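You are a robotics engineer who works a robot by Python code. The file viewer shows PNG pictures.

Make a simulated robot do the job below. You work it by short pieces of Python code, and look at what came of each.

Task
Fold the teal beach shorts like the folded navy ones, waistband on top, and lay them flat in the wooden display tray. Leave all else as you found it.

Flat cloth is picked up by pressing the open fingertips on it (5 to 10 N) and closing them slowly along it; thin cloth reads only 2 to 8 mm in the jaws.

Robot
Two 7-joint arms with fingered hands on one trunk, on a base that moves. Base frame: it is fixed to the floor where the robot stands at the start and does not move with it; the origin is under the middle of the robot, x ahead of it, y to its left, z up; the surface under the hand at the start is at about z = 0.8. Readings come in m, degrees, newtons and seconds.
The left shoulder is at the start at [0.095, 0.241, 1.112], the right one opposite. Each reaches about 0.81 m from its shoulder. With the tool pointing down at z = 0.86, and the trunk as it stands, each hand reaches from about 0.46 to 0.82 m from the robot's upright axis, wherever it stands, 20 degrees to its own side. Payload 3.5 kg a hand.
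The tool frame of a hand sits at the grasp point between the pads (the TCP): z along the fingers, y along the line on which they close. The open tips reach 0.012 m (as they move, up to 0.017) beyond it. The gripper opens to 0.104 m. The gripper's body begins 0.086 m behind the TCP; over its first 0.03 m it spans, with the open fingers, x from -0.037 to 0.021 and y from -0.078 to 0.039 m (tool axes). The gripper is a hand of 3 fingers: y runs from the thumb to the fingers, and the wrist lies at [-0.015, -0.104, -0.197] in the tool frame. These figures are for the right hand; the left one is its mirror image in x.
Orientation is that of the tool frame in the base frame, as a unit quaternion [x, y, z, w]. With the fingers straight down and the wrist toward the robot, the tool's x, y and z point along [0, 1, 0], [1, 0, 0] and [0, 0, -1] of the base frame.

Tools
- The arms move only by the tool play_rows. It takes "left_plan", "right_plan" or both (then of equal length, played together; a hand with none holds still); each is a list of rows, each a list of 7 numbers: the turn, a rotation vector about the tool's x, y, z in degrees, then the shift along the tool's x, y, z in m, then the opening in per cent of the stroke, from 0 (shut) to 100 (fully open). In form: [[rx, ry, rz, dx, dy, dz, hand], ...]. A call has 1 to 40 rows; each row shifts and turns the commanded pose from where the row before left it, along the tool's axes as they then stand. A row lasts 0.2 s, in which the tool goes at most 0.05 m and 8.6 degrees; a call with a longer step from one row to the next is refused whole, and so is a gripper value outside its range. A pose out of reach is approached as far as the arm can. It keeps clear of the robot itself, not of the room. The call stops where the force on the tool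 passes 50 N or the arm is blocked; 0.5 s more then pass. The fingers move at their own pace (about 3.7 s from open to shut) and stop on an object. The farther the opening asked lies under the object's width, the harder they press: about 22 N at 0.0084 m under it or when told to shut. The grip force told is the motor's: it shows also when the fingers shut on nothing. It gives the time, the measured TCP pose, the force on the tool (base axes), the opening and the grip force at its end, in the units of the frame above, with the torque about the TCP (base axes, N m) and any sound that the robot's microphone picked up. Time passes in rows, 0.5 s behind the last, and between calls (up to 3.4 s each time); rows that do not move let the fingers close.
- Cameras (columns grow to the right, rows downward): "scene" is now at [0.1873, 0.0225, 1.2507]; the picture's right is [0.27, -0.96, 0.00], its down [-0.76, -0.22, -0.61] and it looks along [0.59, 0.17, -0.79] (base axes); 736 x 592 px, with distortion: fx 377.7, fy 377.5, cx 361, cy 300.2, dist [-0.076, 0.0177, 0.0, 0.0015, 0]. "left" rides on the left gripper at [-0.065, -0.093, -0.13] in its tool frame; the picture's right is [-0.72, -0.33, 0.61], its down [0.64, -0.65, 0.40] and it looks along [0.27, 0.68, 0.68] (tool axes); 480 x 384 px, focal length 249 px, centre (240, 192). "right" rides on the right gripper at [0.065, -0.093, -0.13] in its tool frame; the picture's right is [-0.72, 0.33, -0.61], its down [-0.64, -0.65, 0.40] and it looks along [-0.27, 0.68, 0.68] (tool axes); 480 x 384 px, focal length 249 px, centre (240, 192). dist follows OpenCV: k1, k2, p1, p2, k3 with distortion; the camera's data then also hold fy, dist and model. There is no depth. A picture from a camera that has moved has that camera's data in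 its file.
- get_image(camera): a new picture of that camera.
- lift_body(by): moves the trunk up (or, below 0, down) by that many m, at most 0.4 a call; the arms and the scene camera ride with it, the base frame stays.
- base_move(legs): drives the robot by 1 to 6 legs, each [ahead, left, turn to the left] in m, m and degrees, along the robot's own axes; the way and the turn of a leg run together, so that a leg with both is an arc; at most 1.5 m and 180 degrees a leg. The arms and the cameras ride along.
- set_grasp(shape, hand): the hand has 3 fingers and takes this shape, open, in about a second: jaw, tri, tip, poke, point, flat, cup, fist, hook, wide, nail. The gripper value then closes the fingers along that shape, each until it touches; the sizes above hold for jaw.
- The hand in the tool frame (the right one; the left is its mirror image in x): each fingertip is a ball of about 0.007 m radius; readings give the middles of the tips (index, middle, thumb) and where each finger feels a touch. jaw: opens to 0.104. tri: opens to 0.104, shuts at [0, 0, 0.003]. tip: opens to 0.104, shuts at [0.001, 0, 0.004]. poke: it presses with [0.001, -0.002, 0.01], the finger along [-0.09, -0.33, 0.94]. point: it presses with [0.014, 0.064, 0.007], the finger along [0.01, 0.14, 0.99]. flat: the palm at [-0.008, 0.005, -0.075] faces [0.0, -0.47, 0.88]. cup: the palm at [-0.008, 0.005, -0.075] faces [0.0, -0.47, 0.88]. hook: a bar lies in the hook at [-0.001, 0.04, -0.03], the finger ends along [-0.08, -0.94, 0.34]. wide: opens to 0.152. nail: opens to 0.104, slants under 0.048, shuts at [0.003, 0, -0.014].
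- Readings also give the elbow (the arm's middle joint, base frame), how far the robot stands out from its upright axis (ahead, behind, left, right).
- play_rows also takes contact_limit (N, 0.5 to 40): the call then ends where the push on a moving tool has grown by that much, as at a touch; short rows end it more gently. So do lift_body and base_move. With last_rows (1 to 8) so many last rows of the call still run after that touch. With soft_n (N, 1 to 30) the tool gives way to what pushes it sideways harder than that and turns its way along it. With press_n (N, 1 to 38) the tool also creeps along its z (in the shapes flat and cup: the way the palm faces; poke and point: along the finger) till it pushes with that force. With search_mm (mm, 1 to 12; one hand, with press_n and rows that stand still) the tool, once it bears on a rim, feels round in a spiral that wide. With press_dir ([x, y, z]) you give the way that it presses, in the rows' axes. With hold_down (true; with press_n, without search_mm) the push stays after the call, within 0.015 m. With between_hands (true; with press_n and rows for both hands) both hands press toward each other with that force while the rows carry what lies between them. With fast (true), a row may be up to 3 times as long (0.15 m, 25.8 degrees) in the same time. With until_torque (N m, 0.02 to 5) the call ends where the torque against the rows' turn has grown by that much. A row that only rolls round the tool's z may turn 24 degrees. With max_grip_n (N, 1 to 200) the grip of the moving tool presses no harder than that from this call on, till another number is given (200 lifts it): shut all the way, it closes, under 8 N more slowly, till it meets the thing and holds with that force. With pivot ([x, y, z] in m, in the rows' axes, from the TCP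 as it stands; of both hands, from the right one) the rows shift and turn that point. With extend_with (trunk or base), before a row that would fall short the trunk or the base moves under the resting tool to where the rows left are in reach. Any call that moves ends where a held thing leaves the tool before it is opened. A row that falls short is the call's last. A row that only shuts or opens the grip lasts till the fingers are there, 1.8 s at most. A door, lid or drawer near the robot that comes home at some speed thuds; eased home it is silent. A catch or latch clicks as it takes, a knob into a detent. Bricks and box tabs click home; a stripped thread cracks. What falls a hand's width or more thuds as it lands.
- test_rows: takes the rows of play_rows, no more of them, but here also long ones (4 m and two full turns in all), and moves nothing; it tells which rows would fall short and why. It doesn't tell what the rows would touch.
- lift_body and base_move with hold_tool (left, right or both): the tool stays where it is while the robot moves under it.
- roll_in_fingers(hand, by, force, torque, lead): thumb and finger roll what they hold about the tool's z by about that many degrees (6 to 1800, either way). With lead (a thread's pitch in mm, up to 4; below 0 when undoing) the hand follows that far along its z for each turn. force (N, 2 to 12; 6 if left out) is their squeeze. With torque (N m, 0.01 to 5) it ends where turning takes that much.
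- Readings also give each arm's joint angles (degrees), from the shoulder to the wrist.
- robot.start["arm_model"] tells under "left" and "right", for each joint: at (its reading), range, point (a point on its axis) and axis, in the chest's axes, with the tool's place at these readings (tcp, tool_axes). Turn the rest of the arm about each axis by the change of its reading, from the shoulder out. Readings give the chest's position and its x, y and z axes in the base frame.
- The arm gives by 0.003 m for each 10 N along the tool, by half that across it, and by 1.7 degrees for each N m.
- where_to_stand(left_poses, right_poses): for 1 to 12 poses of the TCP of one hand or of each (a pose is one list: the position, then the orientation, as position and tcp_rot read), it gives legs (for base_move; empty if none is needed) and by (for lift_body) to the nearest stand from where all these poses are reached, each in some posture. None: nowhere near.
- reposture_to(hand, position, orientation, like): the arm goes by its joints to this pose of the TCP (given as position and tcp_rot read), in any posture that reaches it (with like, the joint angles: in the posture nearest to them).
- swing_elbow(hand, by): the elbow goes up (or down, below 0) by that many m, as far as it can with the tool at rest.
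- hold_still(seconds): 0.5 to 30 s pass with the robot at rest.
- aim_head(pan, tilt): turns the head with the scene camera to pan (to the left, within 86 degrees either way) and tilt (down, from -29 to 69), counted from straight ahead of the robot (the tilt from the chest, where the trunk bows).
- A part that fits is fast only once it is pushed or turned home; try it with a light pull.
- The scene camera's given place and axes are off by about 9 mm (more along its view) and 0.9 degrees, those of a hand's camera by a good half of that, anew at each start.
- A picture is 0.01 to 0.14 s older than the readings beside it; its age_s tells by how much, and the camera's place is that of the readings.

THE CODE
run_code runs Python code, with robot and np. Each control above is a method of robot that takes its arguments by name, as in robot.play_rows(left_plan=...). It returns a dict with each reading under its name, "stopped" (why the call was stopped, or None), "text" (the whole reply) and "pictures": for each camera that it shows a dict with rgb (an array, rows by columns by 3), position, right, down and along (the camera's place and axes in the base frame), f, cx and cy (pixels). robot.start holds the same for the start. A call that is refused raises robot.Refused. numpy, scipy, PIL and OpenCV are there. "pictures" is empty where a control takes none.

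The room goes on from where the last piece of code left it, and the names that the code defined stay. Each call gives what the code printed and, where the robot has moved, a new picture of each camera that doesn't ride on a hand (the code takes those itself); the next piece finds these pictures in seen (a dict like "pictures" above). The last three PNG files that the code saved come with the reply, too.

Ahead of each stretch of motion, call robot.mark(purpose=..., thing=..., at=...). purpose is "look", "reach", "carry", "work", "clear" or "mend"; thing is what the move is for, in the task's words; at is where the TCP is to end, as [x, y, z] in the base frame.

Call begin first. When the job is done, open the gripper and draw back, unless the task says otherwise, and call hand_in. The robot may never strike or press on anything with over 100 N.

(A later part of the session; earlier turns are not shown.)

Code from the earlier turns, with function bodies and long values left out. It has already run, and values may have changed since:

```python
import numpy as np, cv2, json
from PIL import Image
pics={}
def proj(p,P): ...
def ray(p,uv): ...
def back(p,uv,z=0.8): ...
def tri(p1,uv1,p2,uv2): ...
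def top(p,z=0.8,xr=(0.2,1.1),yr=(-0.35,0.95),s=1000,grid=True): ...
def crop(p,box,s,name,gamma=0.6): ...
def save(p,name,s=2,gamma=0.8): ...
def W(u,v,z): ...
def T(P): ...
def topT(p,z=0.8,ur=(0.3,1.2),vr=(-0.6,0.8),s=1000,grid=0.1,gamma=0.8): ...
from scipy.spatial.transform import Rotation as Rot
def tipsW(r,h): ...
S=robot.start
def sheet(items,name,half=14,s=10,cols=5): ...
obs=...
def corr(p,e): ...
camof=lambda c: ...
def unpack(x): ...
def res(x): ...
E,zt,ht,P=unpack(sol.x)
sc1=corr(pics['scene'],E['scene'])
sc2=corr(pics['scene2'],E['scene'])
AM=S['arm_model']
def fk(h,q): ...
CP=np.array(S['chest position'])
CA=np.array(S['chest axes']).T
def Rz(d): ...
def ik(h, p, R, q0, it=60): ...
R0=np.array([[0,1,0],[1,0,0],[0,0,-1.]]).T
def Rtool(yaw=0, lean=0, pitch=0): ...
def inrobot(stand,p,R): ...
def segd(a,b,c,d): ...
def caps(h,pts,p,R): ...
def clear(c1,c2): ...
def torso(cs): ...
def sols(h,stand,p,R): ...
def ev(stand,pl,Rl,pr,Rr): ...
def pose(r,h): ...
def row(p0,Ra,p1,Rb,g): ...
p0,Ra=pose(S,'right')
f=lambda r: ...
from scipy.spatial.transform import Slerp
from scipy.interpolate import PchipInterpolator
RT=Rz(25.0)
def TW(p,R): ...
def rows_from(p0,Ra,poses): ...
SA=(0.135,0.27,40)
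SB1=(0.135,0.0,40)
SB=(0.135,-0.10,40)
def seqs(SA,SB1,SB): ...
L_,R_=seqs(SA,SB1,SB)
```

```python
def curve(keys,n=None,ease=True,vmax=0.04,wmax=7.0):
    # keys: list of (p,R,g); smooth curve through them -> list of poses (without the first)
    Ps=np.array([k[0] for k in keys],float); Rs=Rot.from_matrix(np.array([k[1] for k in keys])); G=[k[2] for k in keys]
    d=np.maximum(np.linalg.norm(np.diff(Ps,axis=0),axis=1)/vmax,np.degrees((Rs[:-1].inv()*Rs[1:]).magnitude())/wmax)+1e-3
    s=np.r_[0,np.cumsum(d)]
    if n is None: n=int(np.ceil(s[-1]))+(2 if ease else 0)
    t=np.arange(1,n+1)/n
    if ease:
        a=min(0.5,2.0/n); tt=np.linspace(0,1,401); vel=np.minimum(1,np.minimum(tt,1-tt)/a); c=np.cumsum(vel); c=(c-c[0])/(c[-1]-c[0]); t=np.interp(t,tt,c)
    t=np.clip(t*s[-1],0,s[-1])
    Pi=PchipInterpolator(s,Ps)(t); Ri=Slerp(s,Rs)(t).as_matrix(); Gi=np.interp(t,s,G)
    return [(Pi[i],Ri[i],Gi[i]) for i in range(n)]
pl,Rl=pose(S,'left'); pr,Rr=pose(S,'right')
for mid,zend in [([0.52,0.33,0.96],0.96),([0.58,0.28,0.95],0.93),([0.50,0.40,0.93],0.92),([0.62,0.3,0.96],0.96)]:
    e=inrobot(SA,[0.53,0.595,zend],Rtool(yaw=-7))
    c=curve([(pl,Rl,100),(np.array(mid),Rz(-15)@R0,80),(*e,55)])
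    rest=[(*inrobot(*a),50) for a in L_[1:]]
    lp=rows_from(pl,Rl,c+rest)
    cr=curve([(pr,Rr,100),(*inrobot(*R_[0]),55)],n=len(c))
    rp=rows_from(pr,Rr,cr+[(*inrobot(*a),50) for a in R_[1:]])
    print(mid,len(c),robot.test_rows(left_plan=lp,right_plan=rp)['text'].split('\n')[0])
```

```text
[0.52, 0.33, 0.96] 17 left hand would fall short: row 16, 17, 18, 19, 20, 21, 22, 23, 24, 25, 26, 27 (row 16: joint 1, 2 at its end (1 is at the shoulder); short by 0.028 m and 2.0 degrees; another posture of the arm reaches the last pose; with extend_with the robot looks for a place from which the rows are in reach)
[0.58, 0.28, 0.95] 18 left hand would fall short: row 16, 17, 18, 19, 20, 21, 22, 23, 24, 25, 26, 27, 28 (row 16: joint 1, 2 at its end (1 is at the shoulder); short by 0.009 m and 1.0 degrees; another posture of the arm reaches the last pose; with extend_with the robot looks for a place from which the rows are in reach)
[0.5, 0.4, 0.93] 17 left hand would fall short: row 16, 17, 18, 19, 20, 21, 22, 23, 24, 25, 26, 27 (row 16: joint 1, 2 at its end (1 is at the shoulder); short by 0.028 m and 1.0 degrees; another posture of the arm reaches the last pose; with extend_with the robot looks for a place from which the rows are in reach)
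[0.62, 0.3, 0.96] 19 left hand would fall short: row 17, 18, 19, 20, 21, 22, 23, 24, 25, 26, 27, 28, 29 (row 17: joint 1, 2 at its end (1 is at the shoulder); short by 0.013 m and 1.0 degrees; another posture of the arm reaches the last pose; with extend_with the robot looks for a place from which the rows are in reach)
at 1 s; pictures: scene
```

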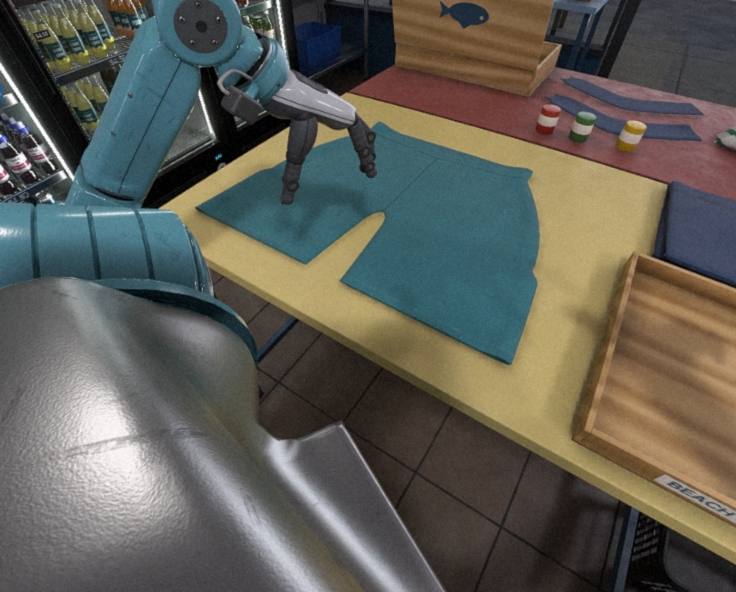

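```python
def mirror(p,R):
    M=np.diag([1,-1,1.]); return M@p, M@R@np.diag([-1,1,1.])
rp=rows_from(pr,Rr,[(*mirror(*inrobot(*a)),50) for a in L_])
print(robot.test_rows(right_plan=rp)['text'])
e=inrobot(SA,[0.53,0.595,0.95],Rtool(yaw=-7))
for s in ([95,20,-75,105,60,-85,45],[74,14,-47,107,52,-95,22]):
    q,err,pts=ik('left',*e,s); print(q.round(),err,pts[3].round(3))
    for t in np.linspace(0,1,6):
        x,Rx,pp,_=fk('left',np.array(AM['left']['at'])*(1-t)+q*t); print('   ',(CA@x+CP).round(3),(CA@Rx[:,2]).round(2))
```

```text
every row is in reach
right fingertips at the last pose, as now bent (base frame): [[0.433, 0.22, 0.836], [0.444, 0.208, 0.838], [0.347, 0.14, 0.838]]
[ 92.  25. -71. 107.  65. -75.  33.] 0.00017058444457775757 [0.378 0.341 1.071]
    [0.332 0.46  0.975] [-0.  0. -1.]
    [0.404 0.384 0.943] [ 0.02 -0.27 -0.96]
    [0.468 0.273 0.943] [-0.03 -0.43 -0.9 ]
    [0.502 0.149 0.962] [-0.1  -0.43 -0.9 ]
    [0.505 0.044 0.969] [-0.11 -0.28 -0.95]
    [ 0.511 -0.005  0.95 ] [ 0. -0. -1.]
[ 73.  14. -48. 107.  51. -94.  21.] 0.00012656136188372088 [0.365 0.293 0.985]
    [0.332 0.46  0.975] [-0.  0. -1.]
    [0.384 0.41  0.926] [-0.02 -0.23 -0.97]
    [0.446 0.32  0.904] [-0.07 -0.37 -0.93]
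    [0.494 0.205 0.911] [-0.13 -0.38 -0.92]
    [0.513 0.088 0.934] [-0.13 -0.25 -0.96]
    [ 0.511 -0.005  0.95 ] [ 0. -0. -1.]
at 1 s; pictures: scene
```

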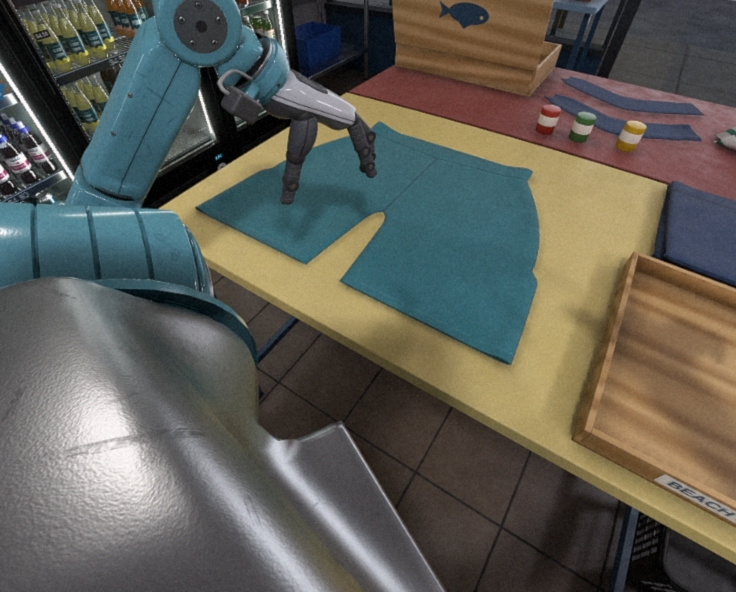

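```python
ST={'r':S}
def brief(r):
    ST['r']=r
    print('t',r['time_s'],'stopped',r['stopped'],'base',r['robot x, y, heading'],'T',T([*r['robot x, y, heading'][:2],0])[:2].round(3))
    for h in('left','right'):
        print(' ',h,T(r[h+'_position']).round(4),'F',r[h+'_contact_force'],'open',r[h+'_opening'],'grip',r[h+'_grasp_force'],'q',r[h+'_joint angles'])
def shot(c):
    p=robot.get_image(camera=c)['pictures'][c]; return corr(p,E[c])
robot.mark(purpose='reach',thing='teal beach shorts',at=list(TW([0.91,0.493,0.82],R0)[0].round(3)))
e=inrobot(SA,[0.91,0.493,0.95],Rtool(yaw=-10))
c=curve([(pr,Rr,100),(*e,55)])
r=robot.play_rows(right_plan=rows_from(pr,Rr,c)); brief(r)
print(r['right_fingertips'])
r=robot.aim_head(pan=-22,tilt=46); brief(r)
p=shot('scene'); pics['scene3']=p
save(p,'s.png')
Image.fromarray(topT(p,z=0.83,ur=(0.35,1.15),vr=(-0.6,0.0),s=1400,gamma=0.6)).save('t.png')
```

```text
t 4.3 stopped None base [-0.0025, -0.0027, 0.0] T [-0.003 -0.001]
  left [0.4952 0.2761 0.9752] F [0.1, 0.0, 0.3] open 0.1037 grip 0.0 q [-14.3, 54.5, 68.0, 135.1, 79.3, -100.8, 11.5]
  right [ 0.5297 -0.6082  0.9502] F [0.1, 0.4, 0.1] open 0.0553 grip 0.1 q [98.6, 19.9, -68.4, 40.7, 38.0, -85.7, 66.3]
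[[0.0059, 0.035, 0.0044], [-0.0112, 0.0353, 0.0042], [0.0004, -0.0338, 0.0031]]
t 6.2 stopped None base [-0.0025, -0.0027, 0.0] T [-0.003 -0.001]
  left [0.4952 0.2761 0.9751] F [0.4, 0.3, -0.1] open 0.1037 grip 0.0 q [-14.3, 54.5, 68.0, 135.1, 79.3, -100.8, 11.5]
  right [ 0.5296 -0.6081  0.95  ] F [-0.1, 0.3, 0.0] open 0.057 grip 0.0 q [98.6, 20.0, -68.4, 40.8, 37.9, -85.8, 66.4]
at 6 s; pictures: scene, s.png, t.png
```

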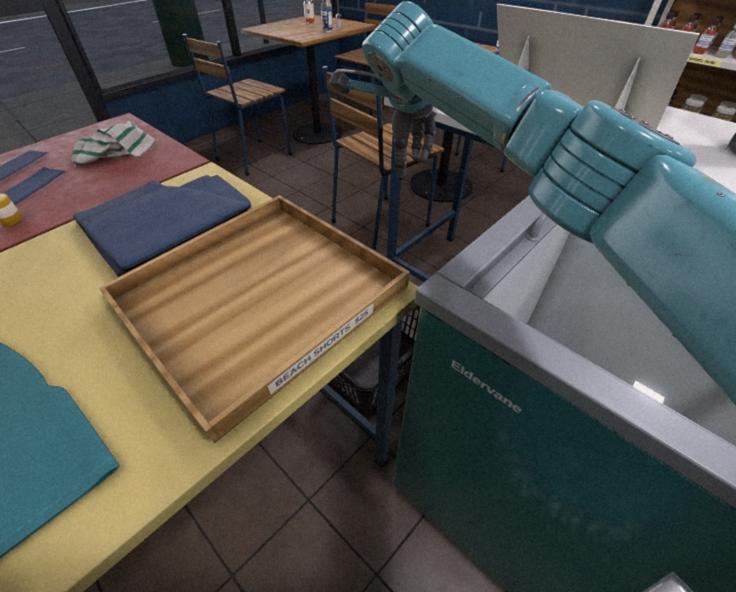

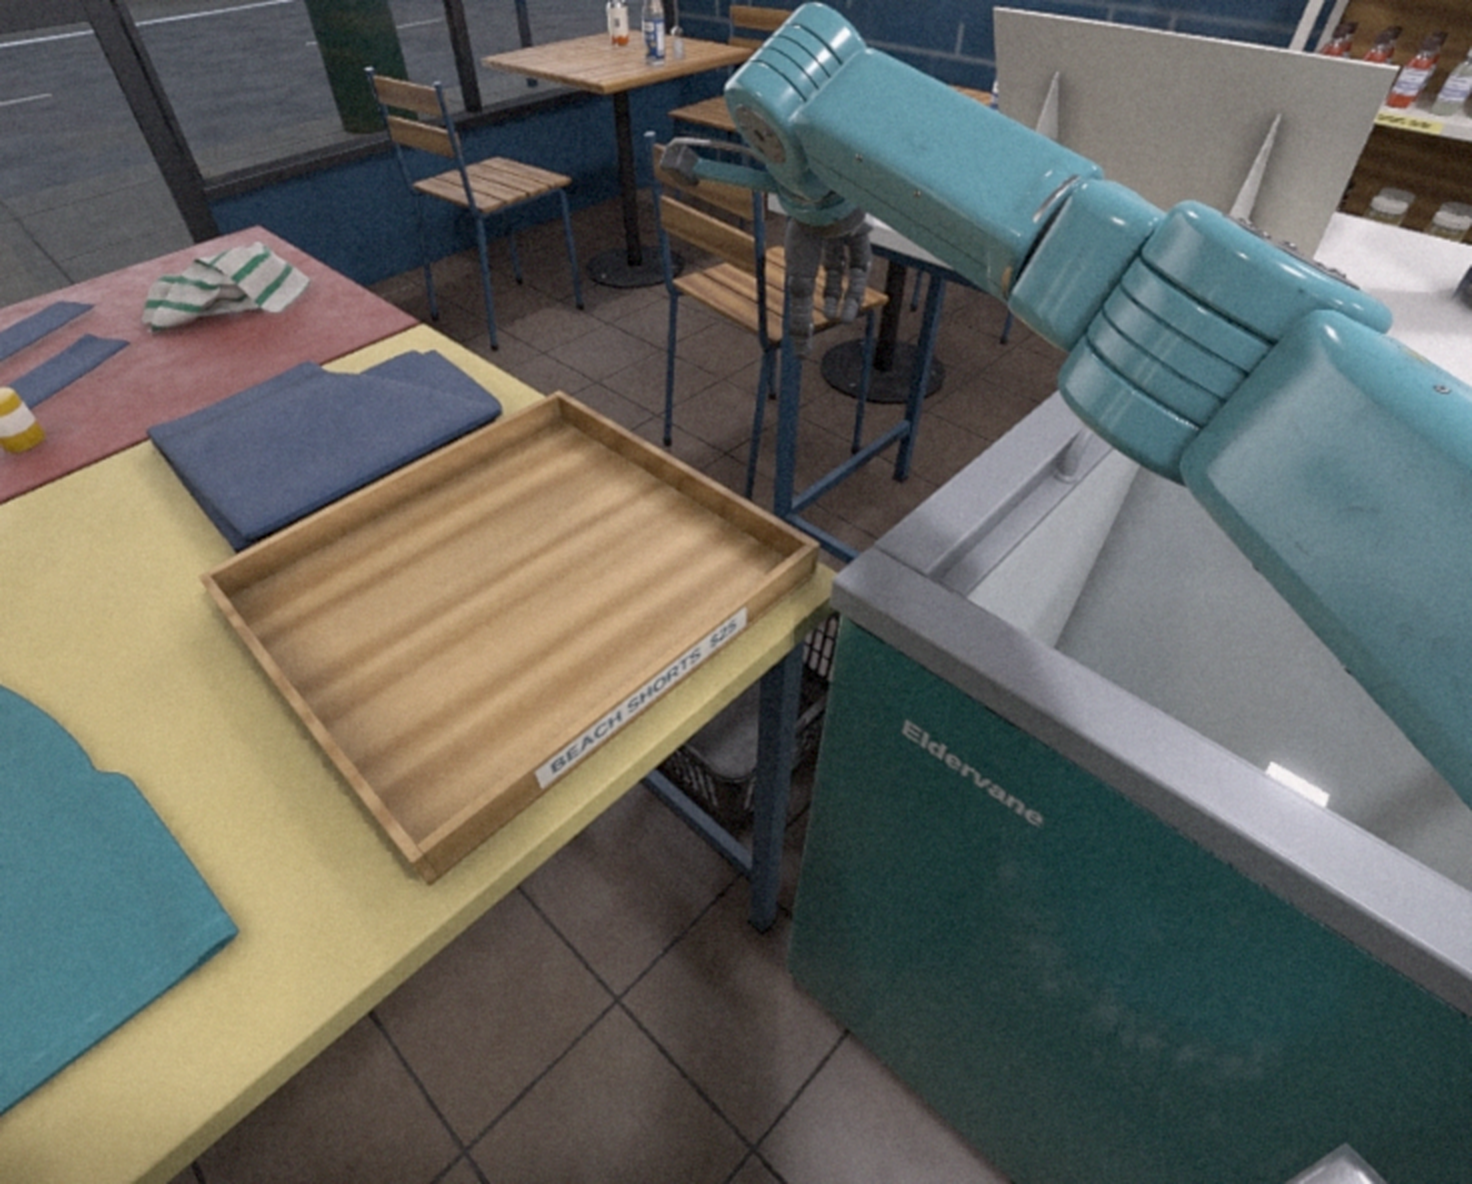

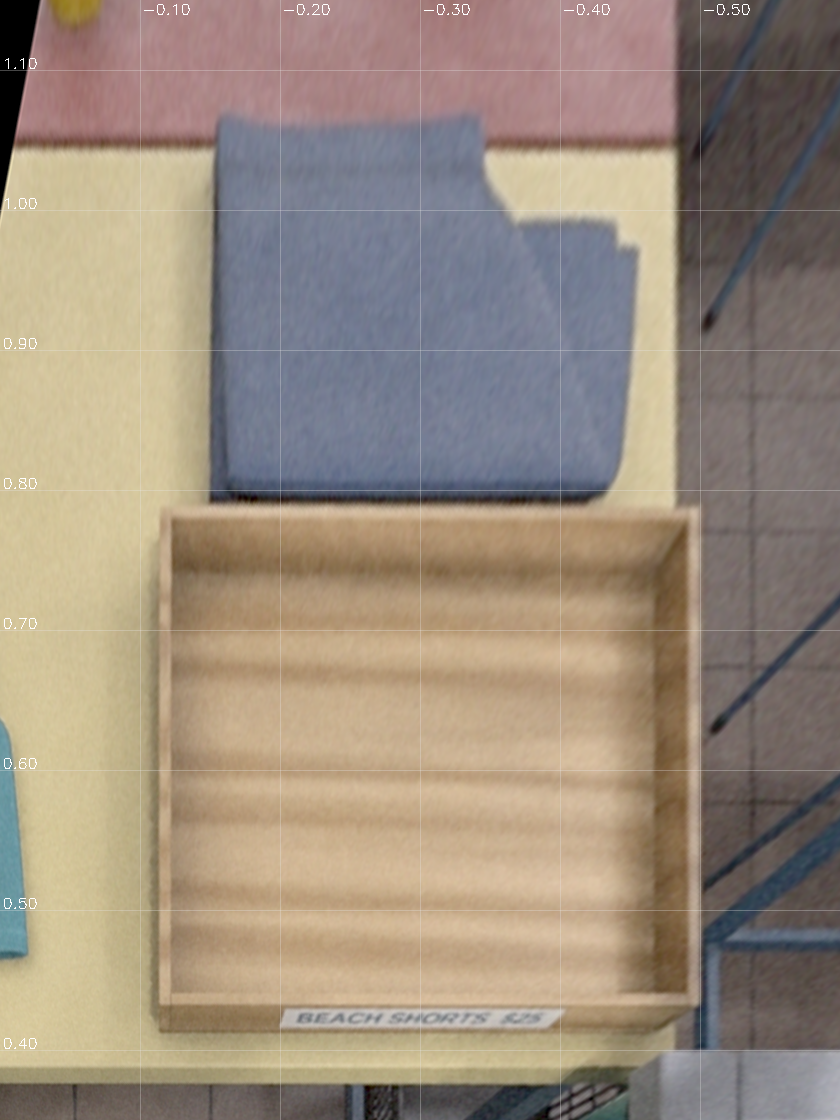

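```python
def stand_now(r=None):
    r=r or ST['r']; x,y,a=r['robot x, y, heading']; t=T([x,y,0]); return (t[0],t[1],a-25)
def leg_to(target,r=None):
    s=stand_now(r); d=(Rz(s[2]).T@[target[0]-s[0],target[1]-s[1],0])[:2]; th=np.radians(target[2]-s[2])
    if abs(th)>1e-4:
        Vm=np.array([[np.sin(th),-(1-np.cos(th))],[1-np.cos(th),np.sin(th)]])/th; d=np.linalg.solve(Vm,d)
    return [float(d[0]),float(d[1]),float(np.degrees(th))]
robot.mark(purpose='reach',thing='teal beach shorts',at=list(TW([0.53,0.595,0.82],R0)[0].round(3)))
e=inrobot(SA,[0.53,0.595,0.95],Rtool(yaw=-7))
r=robot.reposture_to(hand='left',position=list(e[0]),orientation=list(Rot.from_matrix(e[1]).as_quat()),like=[92,25,-71,107,65,-75,33]); brief(r)
assert r['stopped'] is None
leg=leg_to(SA); print(leg)
r=robot.base_move(legs=[leg]); brief(r); print(stand_now()); print(r['chest position'])
for c in('scene','left','right'): pics[c+'4']=shot(c)
Image.fromarray(topT(pics['scene4'],z=0.808)).save('t.png')
save(pics['left4'],'l.png');save(pics['right4'],'r.png')
```

```text
t 10.4 stopped None base [-0.0025, -0.0027, 0.0] T [-0.003 -0.001]
  left [ 0.4618 -0.2201  0.9496] F [-0.6, -0.3, 0.1] open 0.1037 grip 0.1 q [90.2, 23.9, -69.2, 107.0, 64.1, -77.0, 32.3]
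  right [ 0.5298 -0.6081  0.9497] F [0.1, 0.0, -0.1] open 0.057 grip 0.0 q [98.5, 20.0, -68.4, 40.8, 37.9, -85.7, 66.4]
[0.18226426120650346, 0.2649860979346846, 65.0]
t 13.7 stopped None base [0.0096, 0.2975, 65.5] T [0.134 0.266]
  left [0.5322 0.5902 0.9501] F [0.0, -0.4, 0.4] open 0.1037 grip 0.1 q [90.2, 23.8, -69.1, 106.9, 64.1, -76.9, 32.2]
  right [0.9124 0.4901 0.95  ] F [-0.1, -0.2, -0.2] open 0.057 grip 0.0 q [98.6, 20.0, -68.4, 40.8, 37.9, -85.7, 66.4]
(np.float64(0.13442948762340992), np.float64(0.2655694313306926), 40.5)
[0.046, 0.3657, 1.1168]
at 14 s; pictures: scene, t.png, l.png, r.png
```

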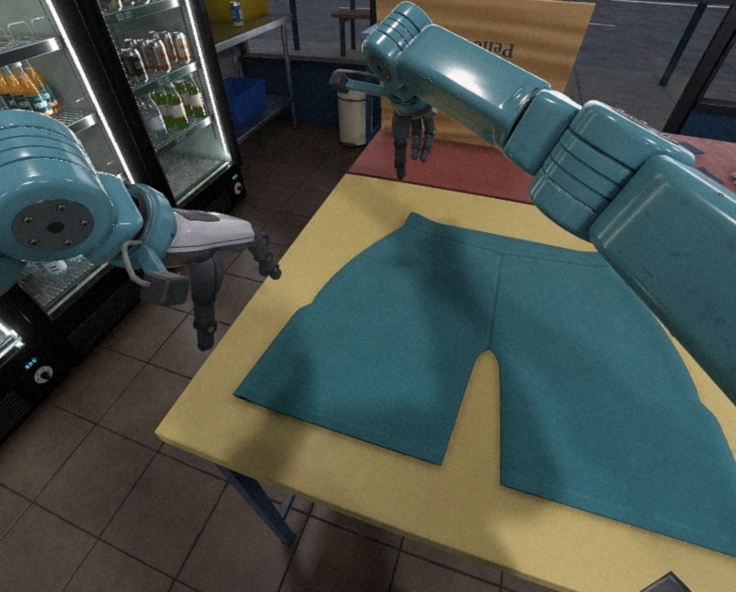

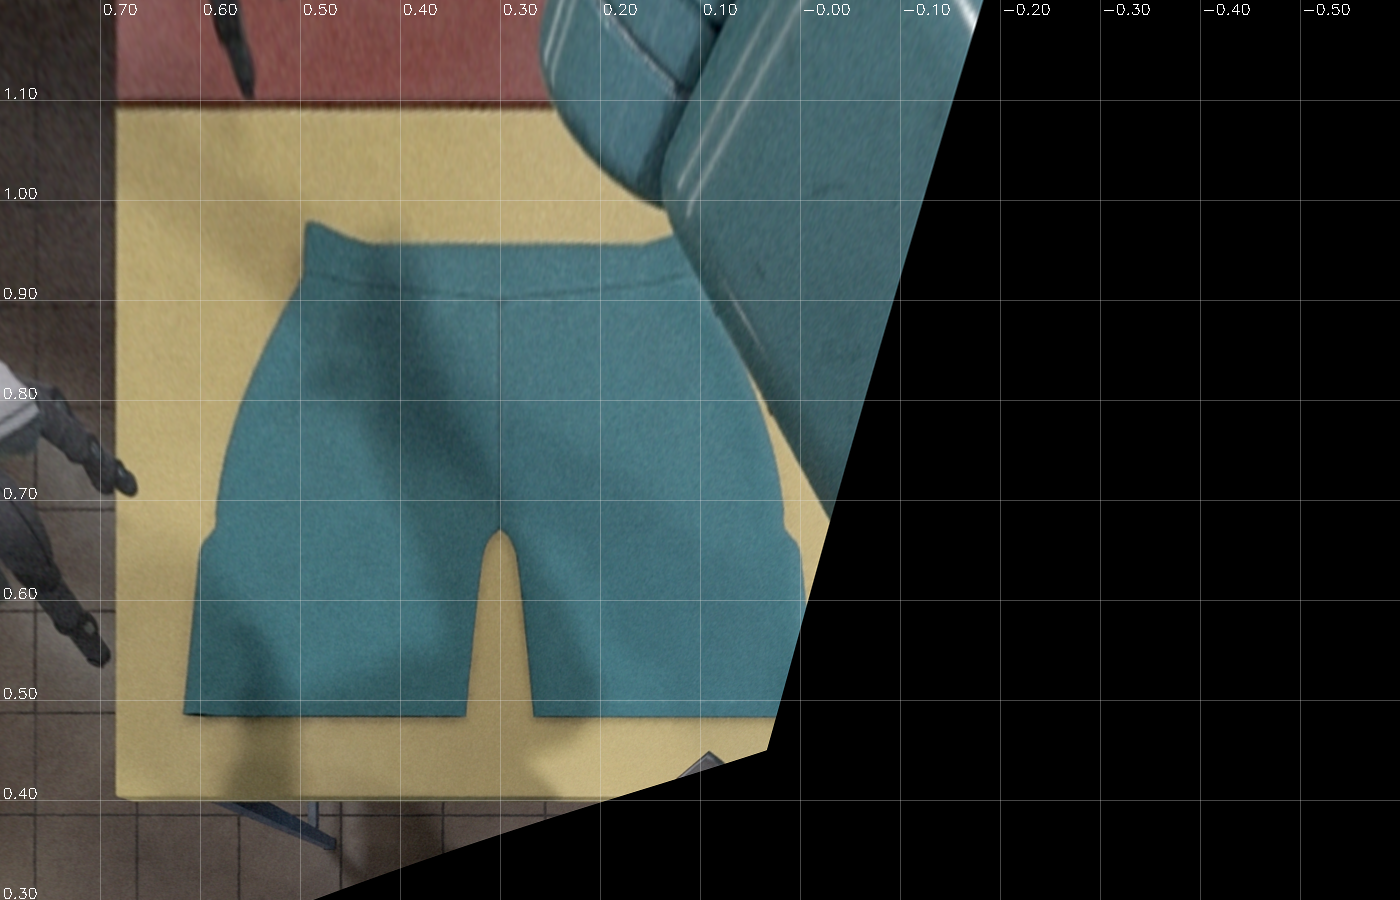

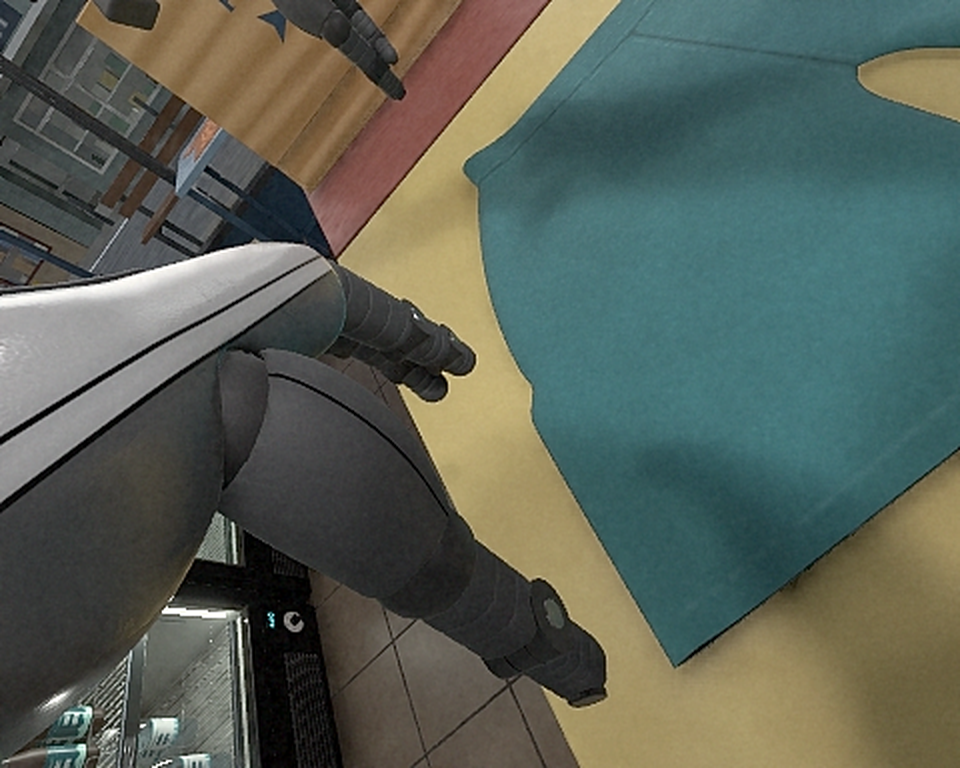

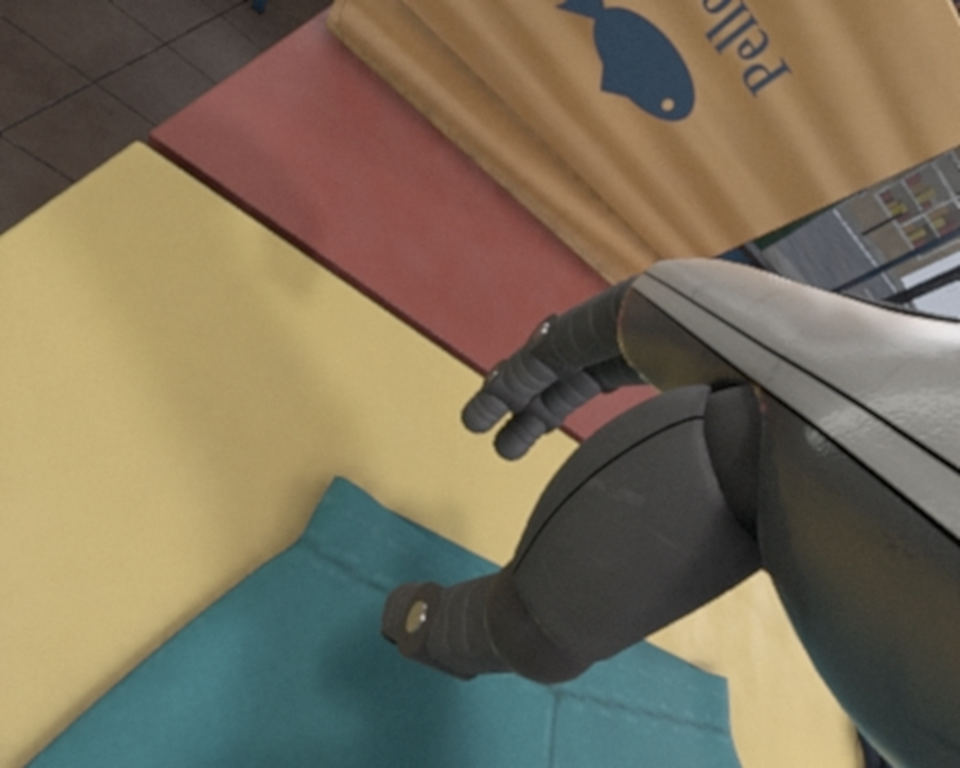

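```python
print('waistL',[ (T(a).round(4),round(b,4)) for a,b in [tri(pics['scene4'],(412,211),pics['right4'],(168.5,238)),tri(pics['left4'],(232,81),pics['right4'],(168.5,238))]])
print('waistR',[ (T(a).round(4),round(b,4)) for a,b in [tri(sc2,obs['waistR']['scene2'],pics['right4'],(363,339))]])
print('hemLo',[ (T(a).round(4),round(b,4)) for a,b in [tri(pics['scene4'],(233,393),pics['left4'],(338,333))]])
print('crotch',[ (T(a).round(4),round(b,4)) for a,b in [tri(pics['scene4'],(489.5,349),pics['left4'],(429,33))]])
a=topT(pics['left4'],z=0.81,ur=(0.42,1.05),vr=(0.25,0.7),s=1500,grid=0.05)
b=topT(pics['right4'],z=0.81,ur=(0.42,1.05),vr=(0.25,0.7),s=1500,grid=0.05)
Image.fromarray(np.hstack([a,b])).save('t.png')
```

```text
waistL [(array([0.9625, 0.4915, 0.8183]), np.float64(0.0065)), (array([0.9614, 0.4896, 0.8181]), np.float64(0.0093))]
waistR [(array([0.9642, 0.1044, 0.8104]), np.float64(0.0009))]
hemLo [(array([0.4837, 0.6115, 0.8179]), np.float64(0.0001))]
crotch [(array([0.6738, 0.2993, 0.8042]), np.float64(0.0012))]
at 14 s; pictures: t.png
```

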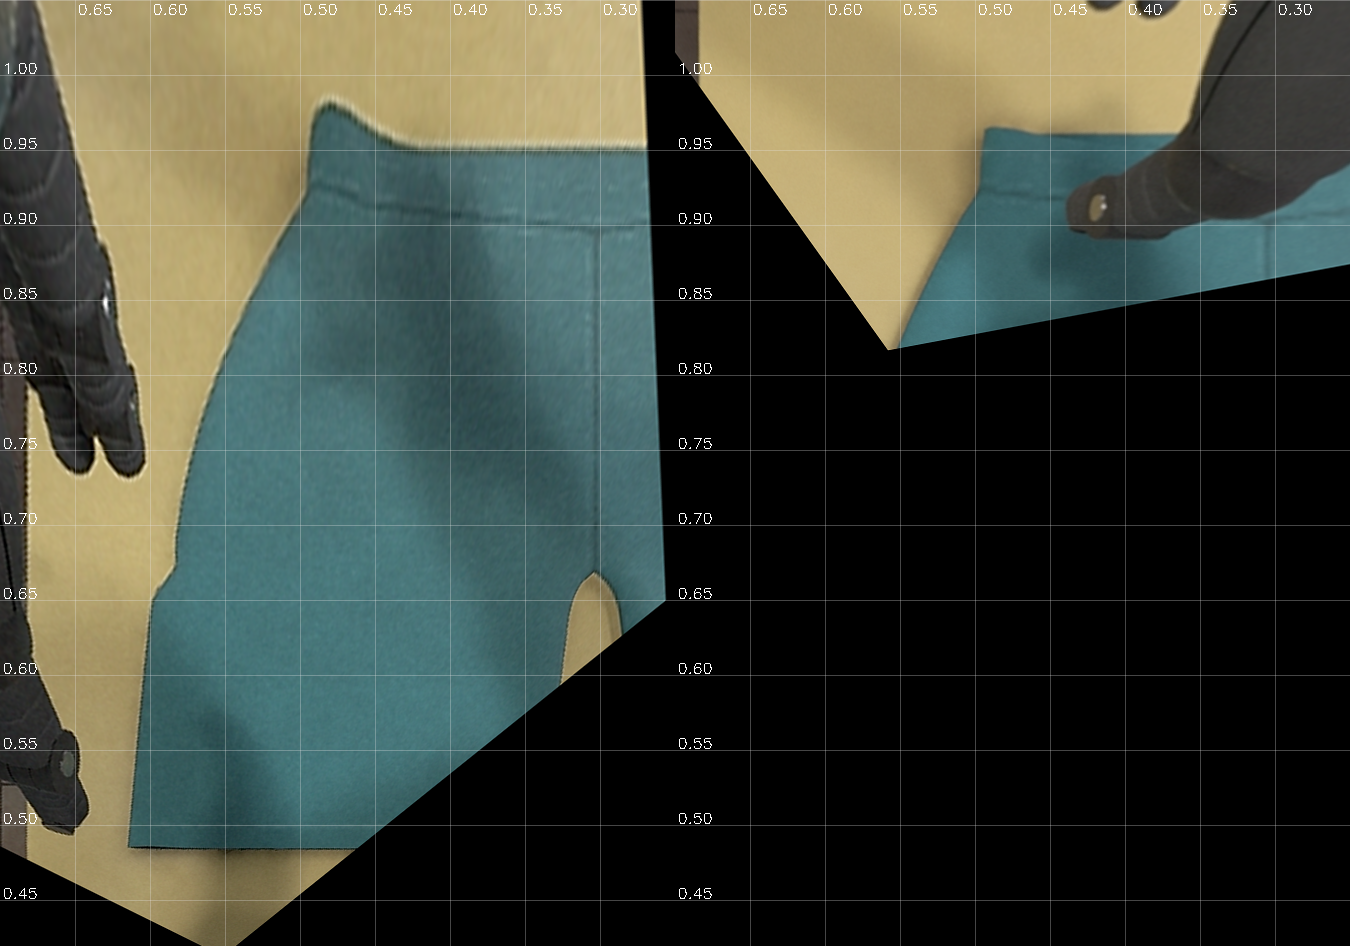

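```python
def cur(h):
    p,R=pose(ST['r'],h); return p,R
def plan(h,keys,g0,n=None,**kw):
    p,R=cur(h); c=curve([(p,R,g0)]+[(*TW(k[0],k[1]),k[2]) for k in keys],n=n,**kw)
    return rows_from(p,R,c)
def both(kl,kr,gl,gr,n=None,**kw):
    n=n or max(len(plan('left',kl,gl,**kw)),len(plan('right',kr,gr,**kw)))
    return dict(left_plan=plan('left',kl,gl,n=n,**kw),right_plan=plan('right',kr,gr,n=n,**kw))
def chk(pl):
    t=robot.test_rows(**pl)['text']; print(t.split('\n')[0].split(' | ')[0]); return t.startswith('every')
robot.mark(purpose='reach',thing='teal beach shorts',at=list(TW([0.532,0.593,0.82],R0)[0].round(3)))
pl_=both([([0.532,0.593,0.836],Rtool(yaw=-7),55)],[([0.91,0.486,0.836],Rtool(yaw=-10),55)],100,55,n=9)
assert chk(pl_)
r=robot.play_rows(**pl_); brief(r)
still=lambda n,g:[[0,0,0,0,0,0,g]]*n
r=robot.play_rows(left_plan=still(8,55),right_plan=still(8,55),press_n=7); brief(r); print(r['text'])
for c in('scene','left','right'): pics[c+'5']=shot(c)
save(pics['left5'],'l.png');save(pics['right5'],'r.png')
```

```text
every row is in reach
t 16.0 stopped None base [0.0095, 0.2977, 65.5] T [0.134 0.266]
  left [0.5318 0.5939 0.8357] F [-0.4, 0.3, 0.5] open 0.0568 grip 0.1 q [77.5, 25.3, -75.4, 105.0, 51.2, -66.4, 30.8]
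  right [0.9095 0.4871 0.8358] F [0.4, -0.3, 0.4] open 0.057 grip 0.0 q [87.0, 19.8, -68.5, 40.2, 33.3, -76.5, 72.7]
t 18.2 stopped None base [0.0095, 0.2977, 65.5] T [0.134 0.266]
  left [0.5315 0.5938 0.8146] F [-0.6, -0.1, 0.7] open 0.0578 grip 0.0 q [75.3, 25.2, -76.4, 103.7, 49.0, -64.2, 30.3]
  right [0.9097 0.4866 0.8145] F [0.4, -0.2, 2.3] open 0.057 grip 0.2 q [85.3, 18.6, -68.5, 37.6, 32.4, -73.6, 73.2]
time_s: 18.2
left_position: [0.2308, 0.7628, 0.8146]
left_tcp_rot: [0.585, 0.811, -0.001, -0.001]
left_contact_force: [-0.6, -0.1, 0.7]
left_mean force: [-0.23, 0.18, 0.53]
left_moment: [0.04, -0.09, 0.01]
left_opening: 0.0578
left_grasp_force: 0.0
left_shape: jaw
left_fingertips: [[-0.0055, 0.036, 0.0037], [0.0108, 0.0362, 0.0036], [0.0002, -0.0369, 0.002]]
left_joint angles: [75.3, 25.2, -76.4, 103.7, 49.0, -64.2, 30.3]
left_elbow: [-0.151, 0.761, 0.99]
right_position: [0.6188, 0.8254, 0.8145]
right_tcp_rot: [0.609, 0.793, 0.002, 0.002]
right_contact_force: [0.4, -0.2, 2.3]
right_mean force: [0.22, -0.01, 0.71]
right_moment: [0.03, 0.02, 0.03]
right_opening: 0.057
right_grasp_force: 0.2
right_shape: jaw
right_fingertips: [[0.006, 0.0355, 0.0037], [-0.0112, 0.0353, 0.0042], [-0.0005, -0.0355, 0.0034]]
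right_joint angles: [85.3, 18.6, -68.5, 37.6, 32.4, -73.6, 73.2]
right_elbow: [0.456, 0.513, 1.037]
left joints allow a turn about the tool's z of: [120.0, -160.0]
right joints allow a turn about the tool's z of: [10.0, -70.0]
trunk travel left (down, up): [-0.211, 0.543]
robot x, y, heading: [0.0095, 0.2977, 65.5]
stands out: [0.78, 0.24, 0.41, 0.39]
chest position: [0.0455, 0.366, 1.1168]
chest axes: [[0.4081, 0.8885, -0.2098], [-0.9087, 0.4174, -0.0001], [0.0875, 0.1906, 0.9778]]
head pan, tilt: [-22.0, 46.0]
at 18 s; pictures: scene, l.png, r.png
```

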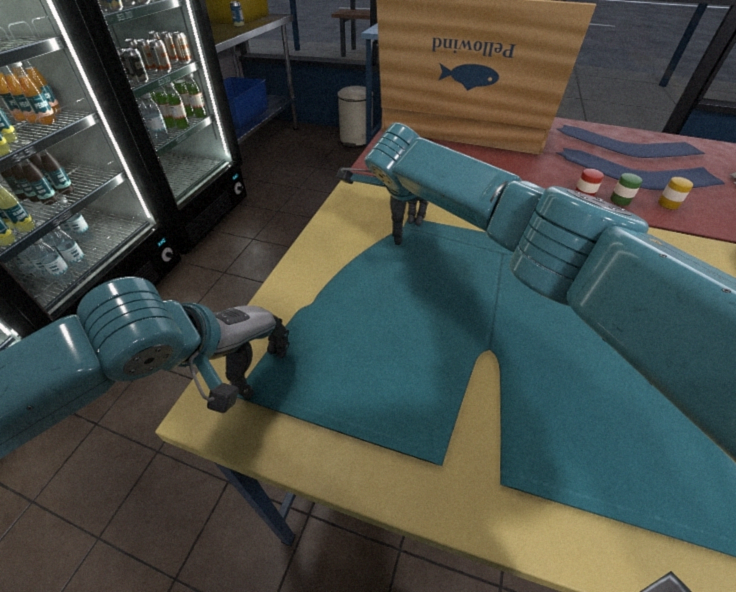

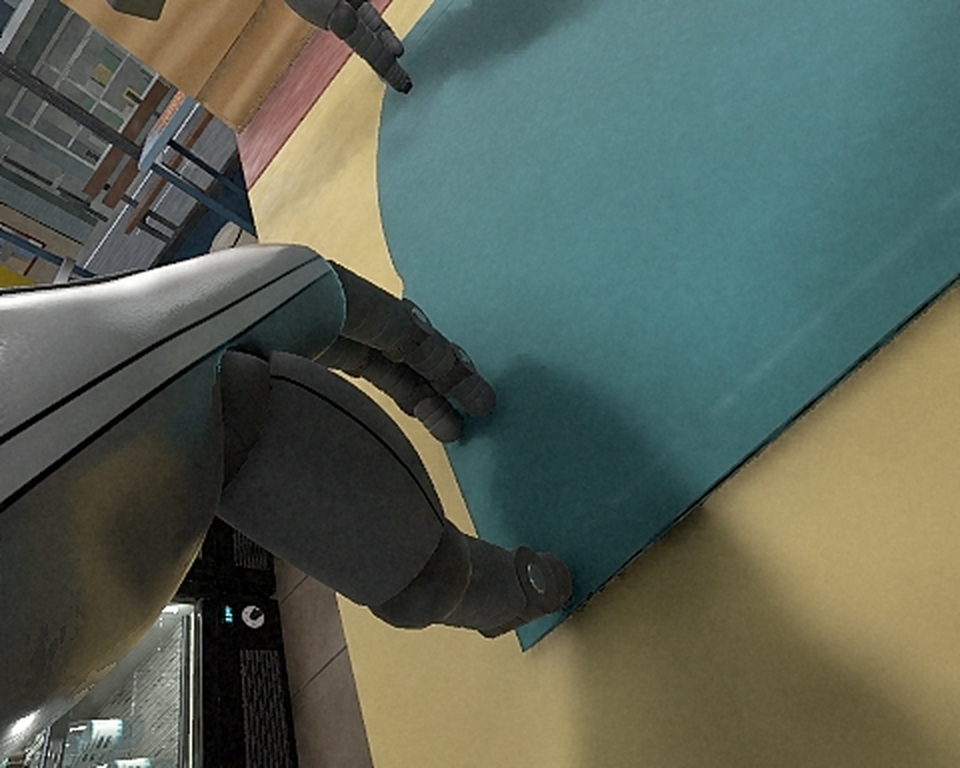

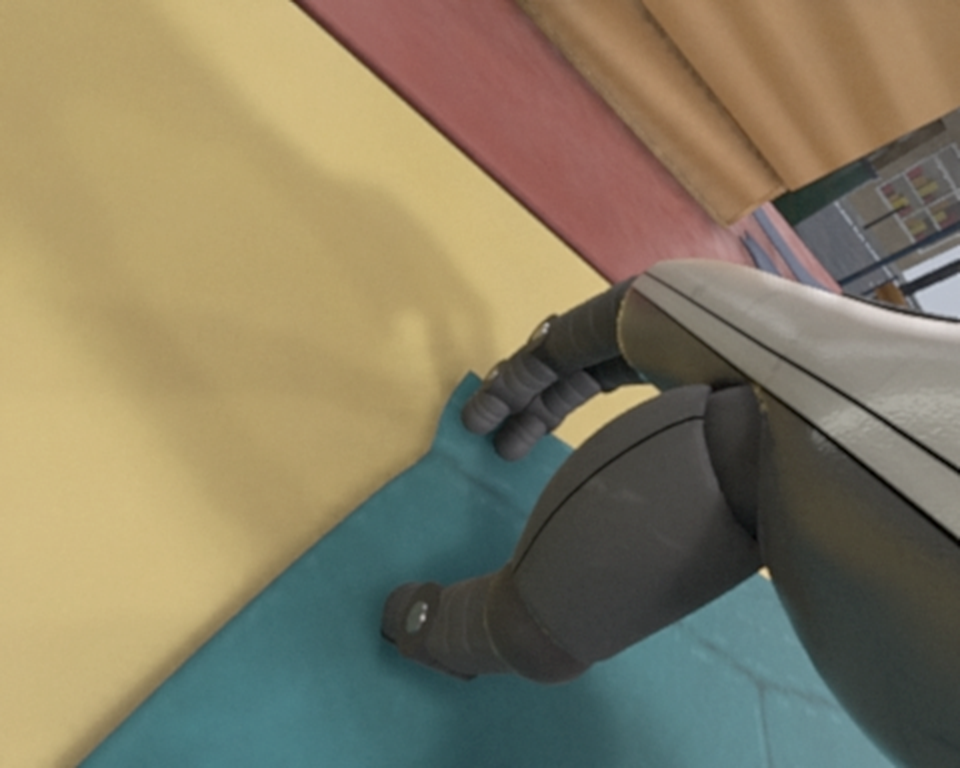

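```python
def closing(g0,dy,n=11,pre=4,post=2,dx=0):
    gs=np.linspace(g0,13,n+1)[1:]
    return still(pre,g0)+[[0,0,0,dx/(n+1),dy/(n+1),0,float(g)] for g in gs]+[[0,0,0,dx/(n+1),dy/(n+1),0,0]]+still(post,0)
r=robot.play_rows(left_plan=closing(55,0.02),right_plan=closing(55,-0.02),press_n=7); brief(r); print(r['text'])
for c in('scene','left','right'): pics[c+'6']=shot(c)
save(pics['left6'],'l.png');save(pics['right6'],'r.png')
```

```text
t 21.6 stopped stopped in row 15 (right hand): the held thing left the tool; the commanded pose is now the measured one base [0.0094, 0.2977, 65.5] T [0.134 0.266]
  left [0.5476 0.5909 0.812 ] F [-1.0, -0.9, 2.6] open 0.014 grip 21.8 q [75.5, 22.4, -76.4, 99.6, 49.3, -63.1, 28.5]
  right [0.8946 0.4903 0.8125] F [1.6, 0.2, 1.8] open 0.0125 grip 20.5 q [83.7, 20.6, -68.5, 44.7, 31.3, -77.1, 76.6]
time_s: 21.6
left_position: [0.2466, 0.767, 0.812]
left_tcp_rot: [0.588, 0.809, 0.001, 0.001]
left_contact_force: [-1.0, -0.9, 2.6]
left_moment: [0.04, -0.08, -0.02]
left_opening: 0.014
left_grasp_force: 21.8
left_shape: jaw
left_fingertips: [[-0.0052, 0.0115, 0.0014], [0.0106, 0.0111, 0.0018], [-0.0008, -0.0044, 0.0001]]
left_joint angles: [75.5, 22.4, -76.4, 99.6, 49.3, -63.1, 28.5]
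left_elbow: [-0.137, 0.76, 0.989]
right_position: [0.6036, 0.8224, 0.8125]
right_tcp_rot: [0.609, 0.793, 0.004, 0.002]
right_contact_force: [1.6, 0.2, 1.8]
right_moment: [0.02, 0.09, 0.02]
right_opening: 0.0125
right_grasp_force: 20.5
right_shape: jaw
right_fingertips: [[0.0056, 0.0071, 0.0016], [-0.0112, 0.0123, 0.0023], [0.001, -0.0017, 0.0007]]
right_joint angles: [83.7, 20.6, -68.5, 44.7, 31.3, -77.1, 76.6]
right_elbow: [0.463, 0.504, 1.03]
left joints allow a turn about the tool's z of: [100.0, -140.0]
right joints allow a turn about the tool's z of: [10.0, -80.0]
trunk travel left (down, up): [-0.211, 0.544]
robot x, y, heading: [0.0094, 0.2977, 65.5]
stands out: [0.76, 0.24, 0.39, 0.39]
chest position: [0.0453, 0.3658, 1.1167]
chest axes: [[0.4081, 0.8885, -0.2096], [-0.9087, 0.4174, -0.0001], [0.0874, 0.1905, 0.9778]]
head pan, tilt: [-22.0, 46.0]
stopped in row 15 (right hand): the held thing left the tool; the commanded pose is now the measured one
at 22 s; pictures: scene, l.png, r.png
```

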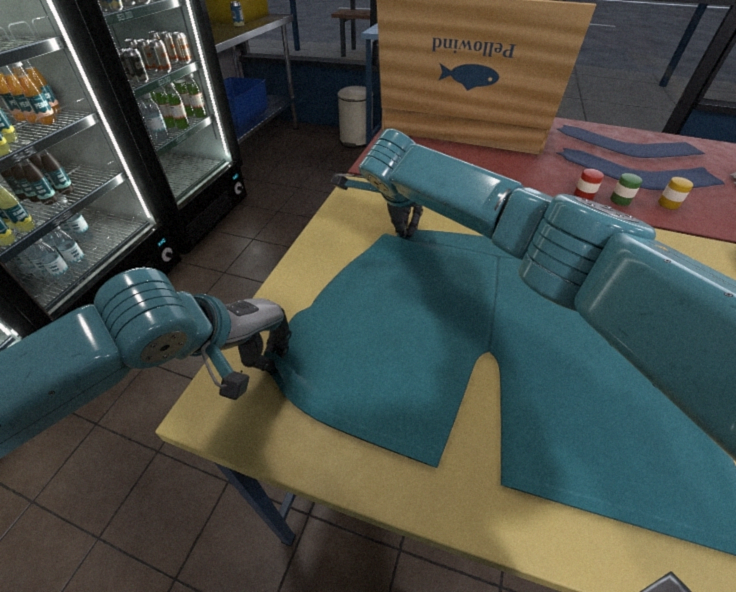

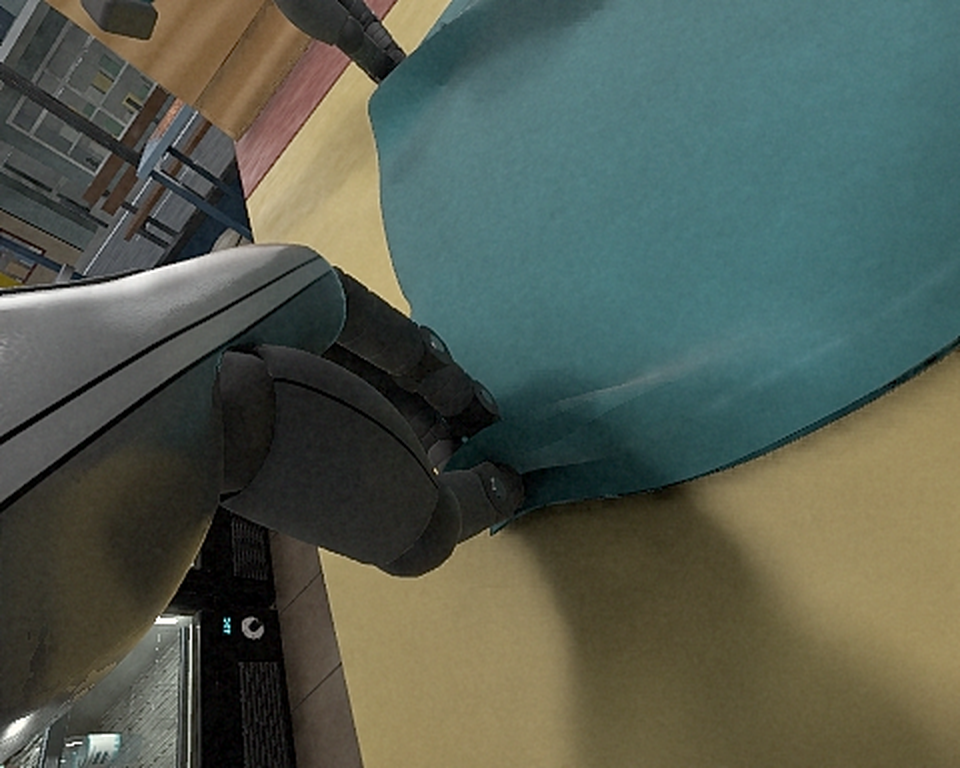

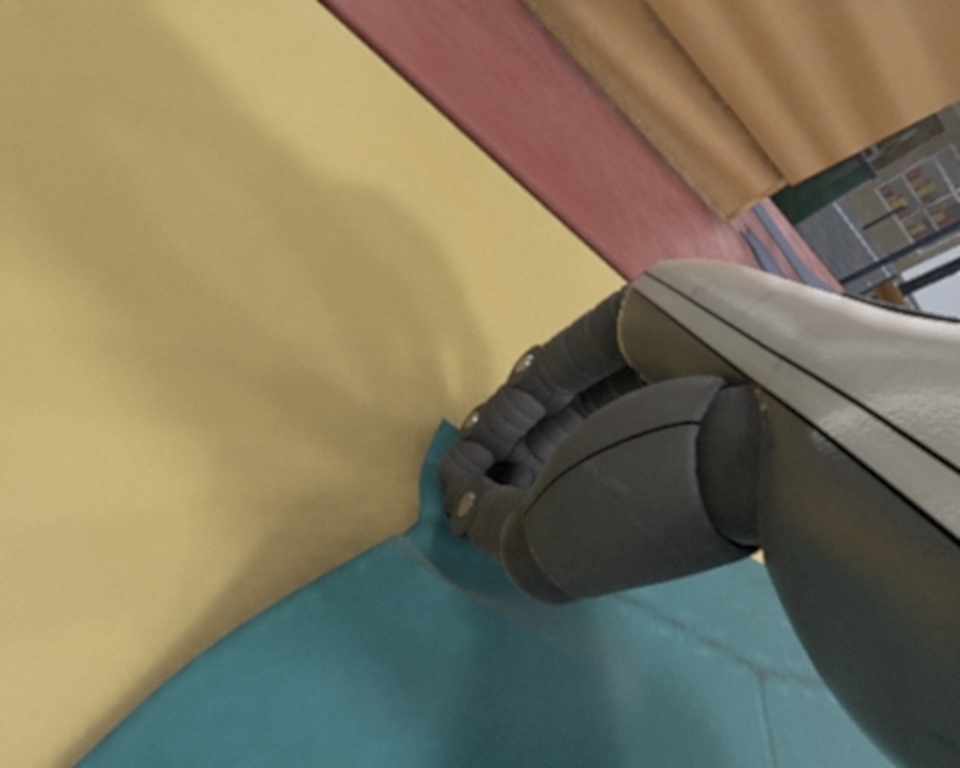

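```python
a=topT(pics['left6'],z=0.805,ur=(0.42,1.05),vr=(0.25,0.7),s=1500,grid=0.05,gamma=0.6)
b=topT(pics['right6'],z=0.805,ur=(0.42,1.05),vr=(0.25,0.7),s=1500,grid=0.05,gamma=0.6)
Image.fromarray(np.hstack([a,b])).save('t.png')
crop(pics['right6'],(130,180,340,350),6,'a.png')
crop(pics['scene6'],(340,180,480,290),8,'b.png')
print(T(tipsW(ST['r'],'right')).round(4),T(tipsW(ST['r'],'left')).round(4))
print(T(tri(pics['left6'],(185,52),pics['right6'],(200,268))[0]))
```

```text
[[0.9026 0.4945 0.811 ]
 [0.9048 0.4771 0.8103]
 [0.8931 0.4915 0.8118]] [[0.5584 0.5844 0.8106]
 [0.56   0.6001 0.8102]
 [0.5432 0.5907 0.8119]]
[0.86750492 0.5158242  0.82417393]
at 22 s; pictures: t.png, a.png, b.png
```

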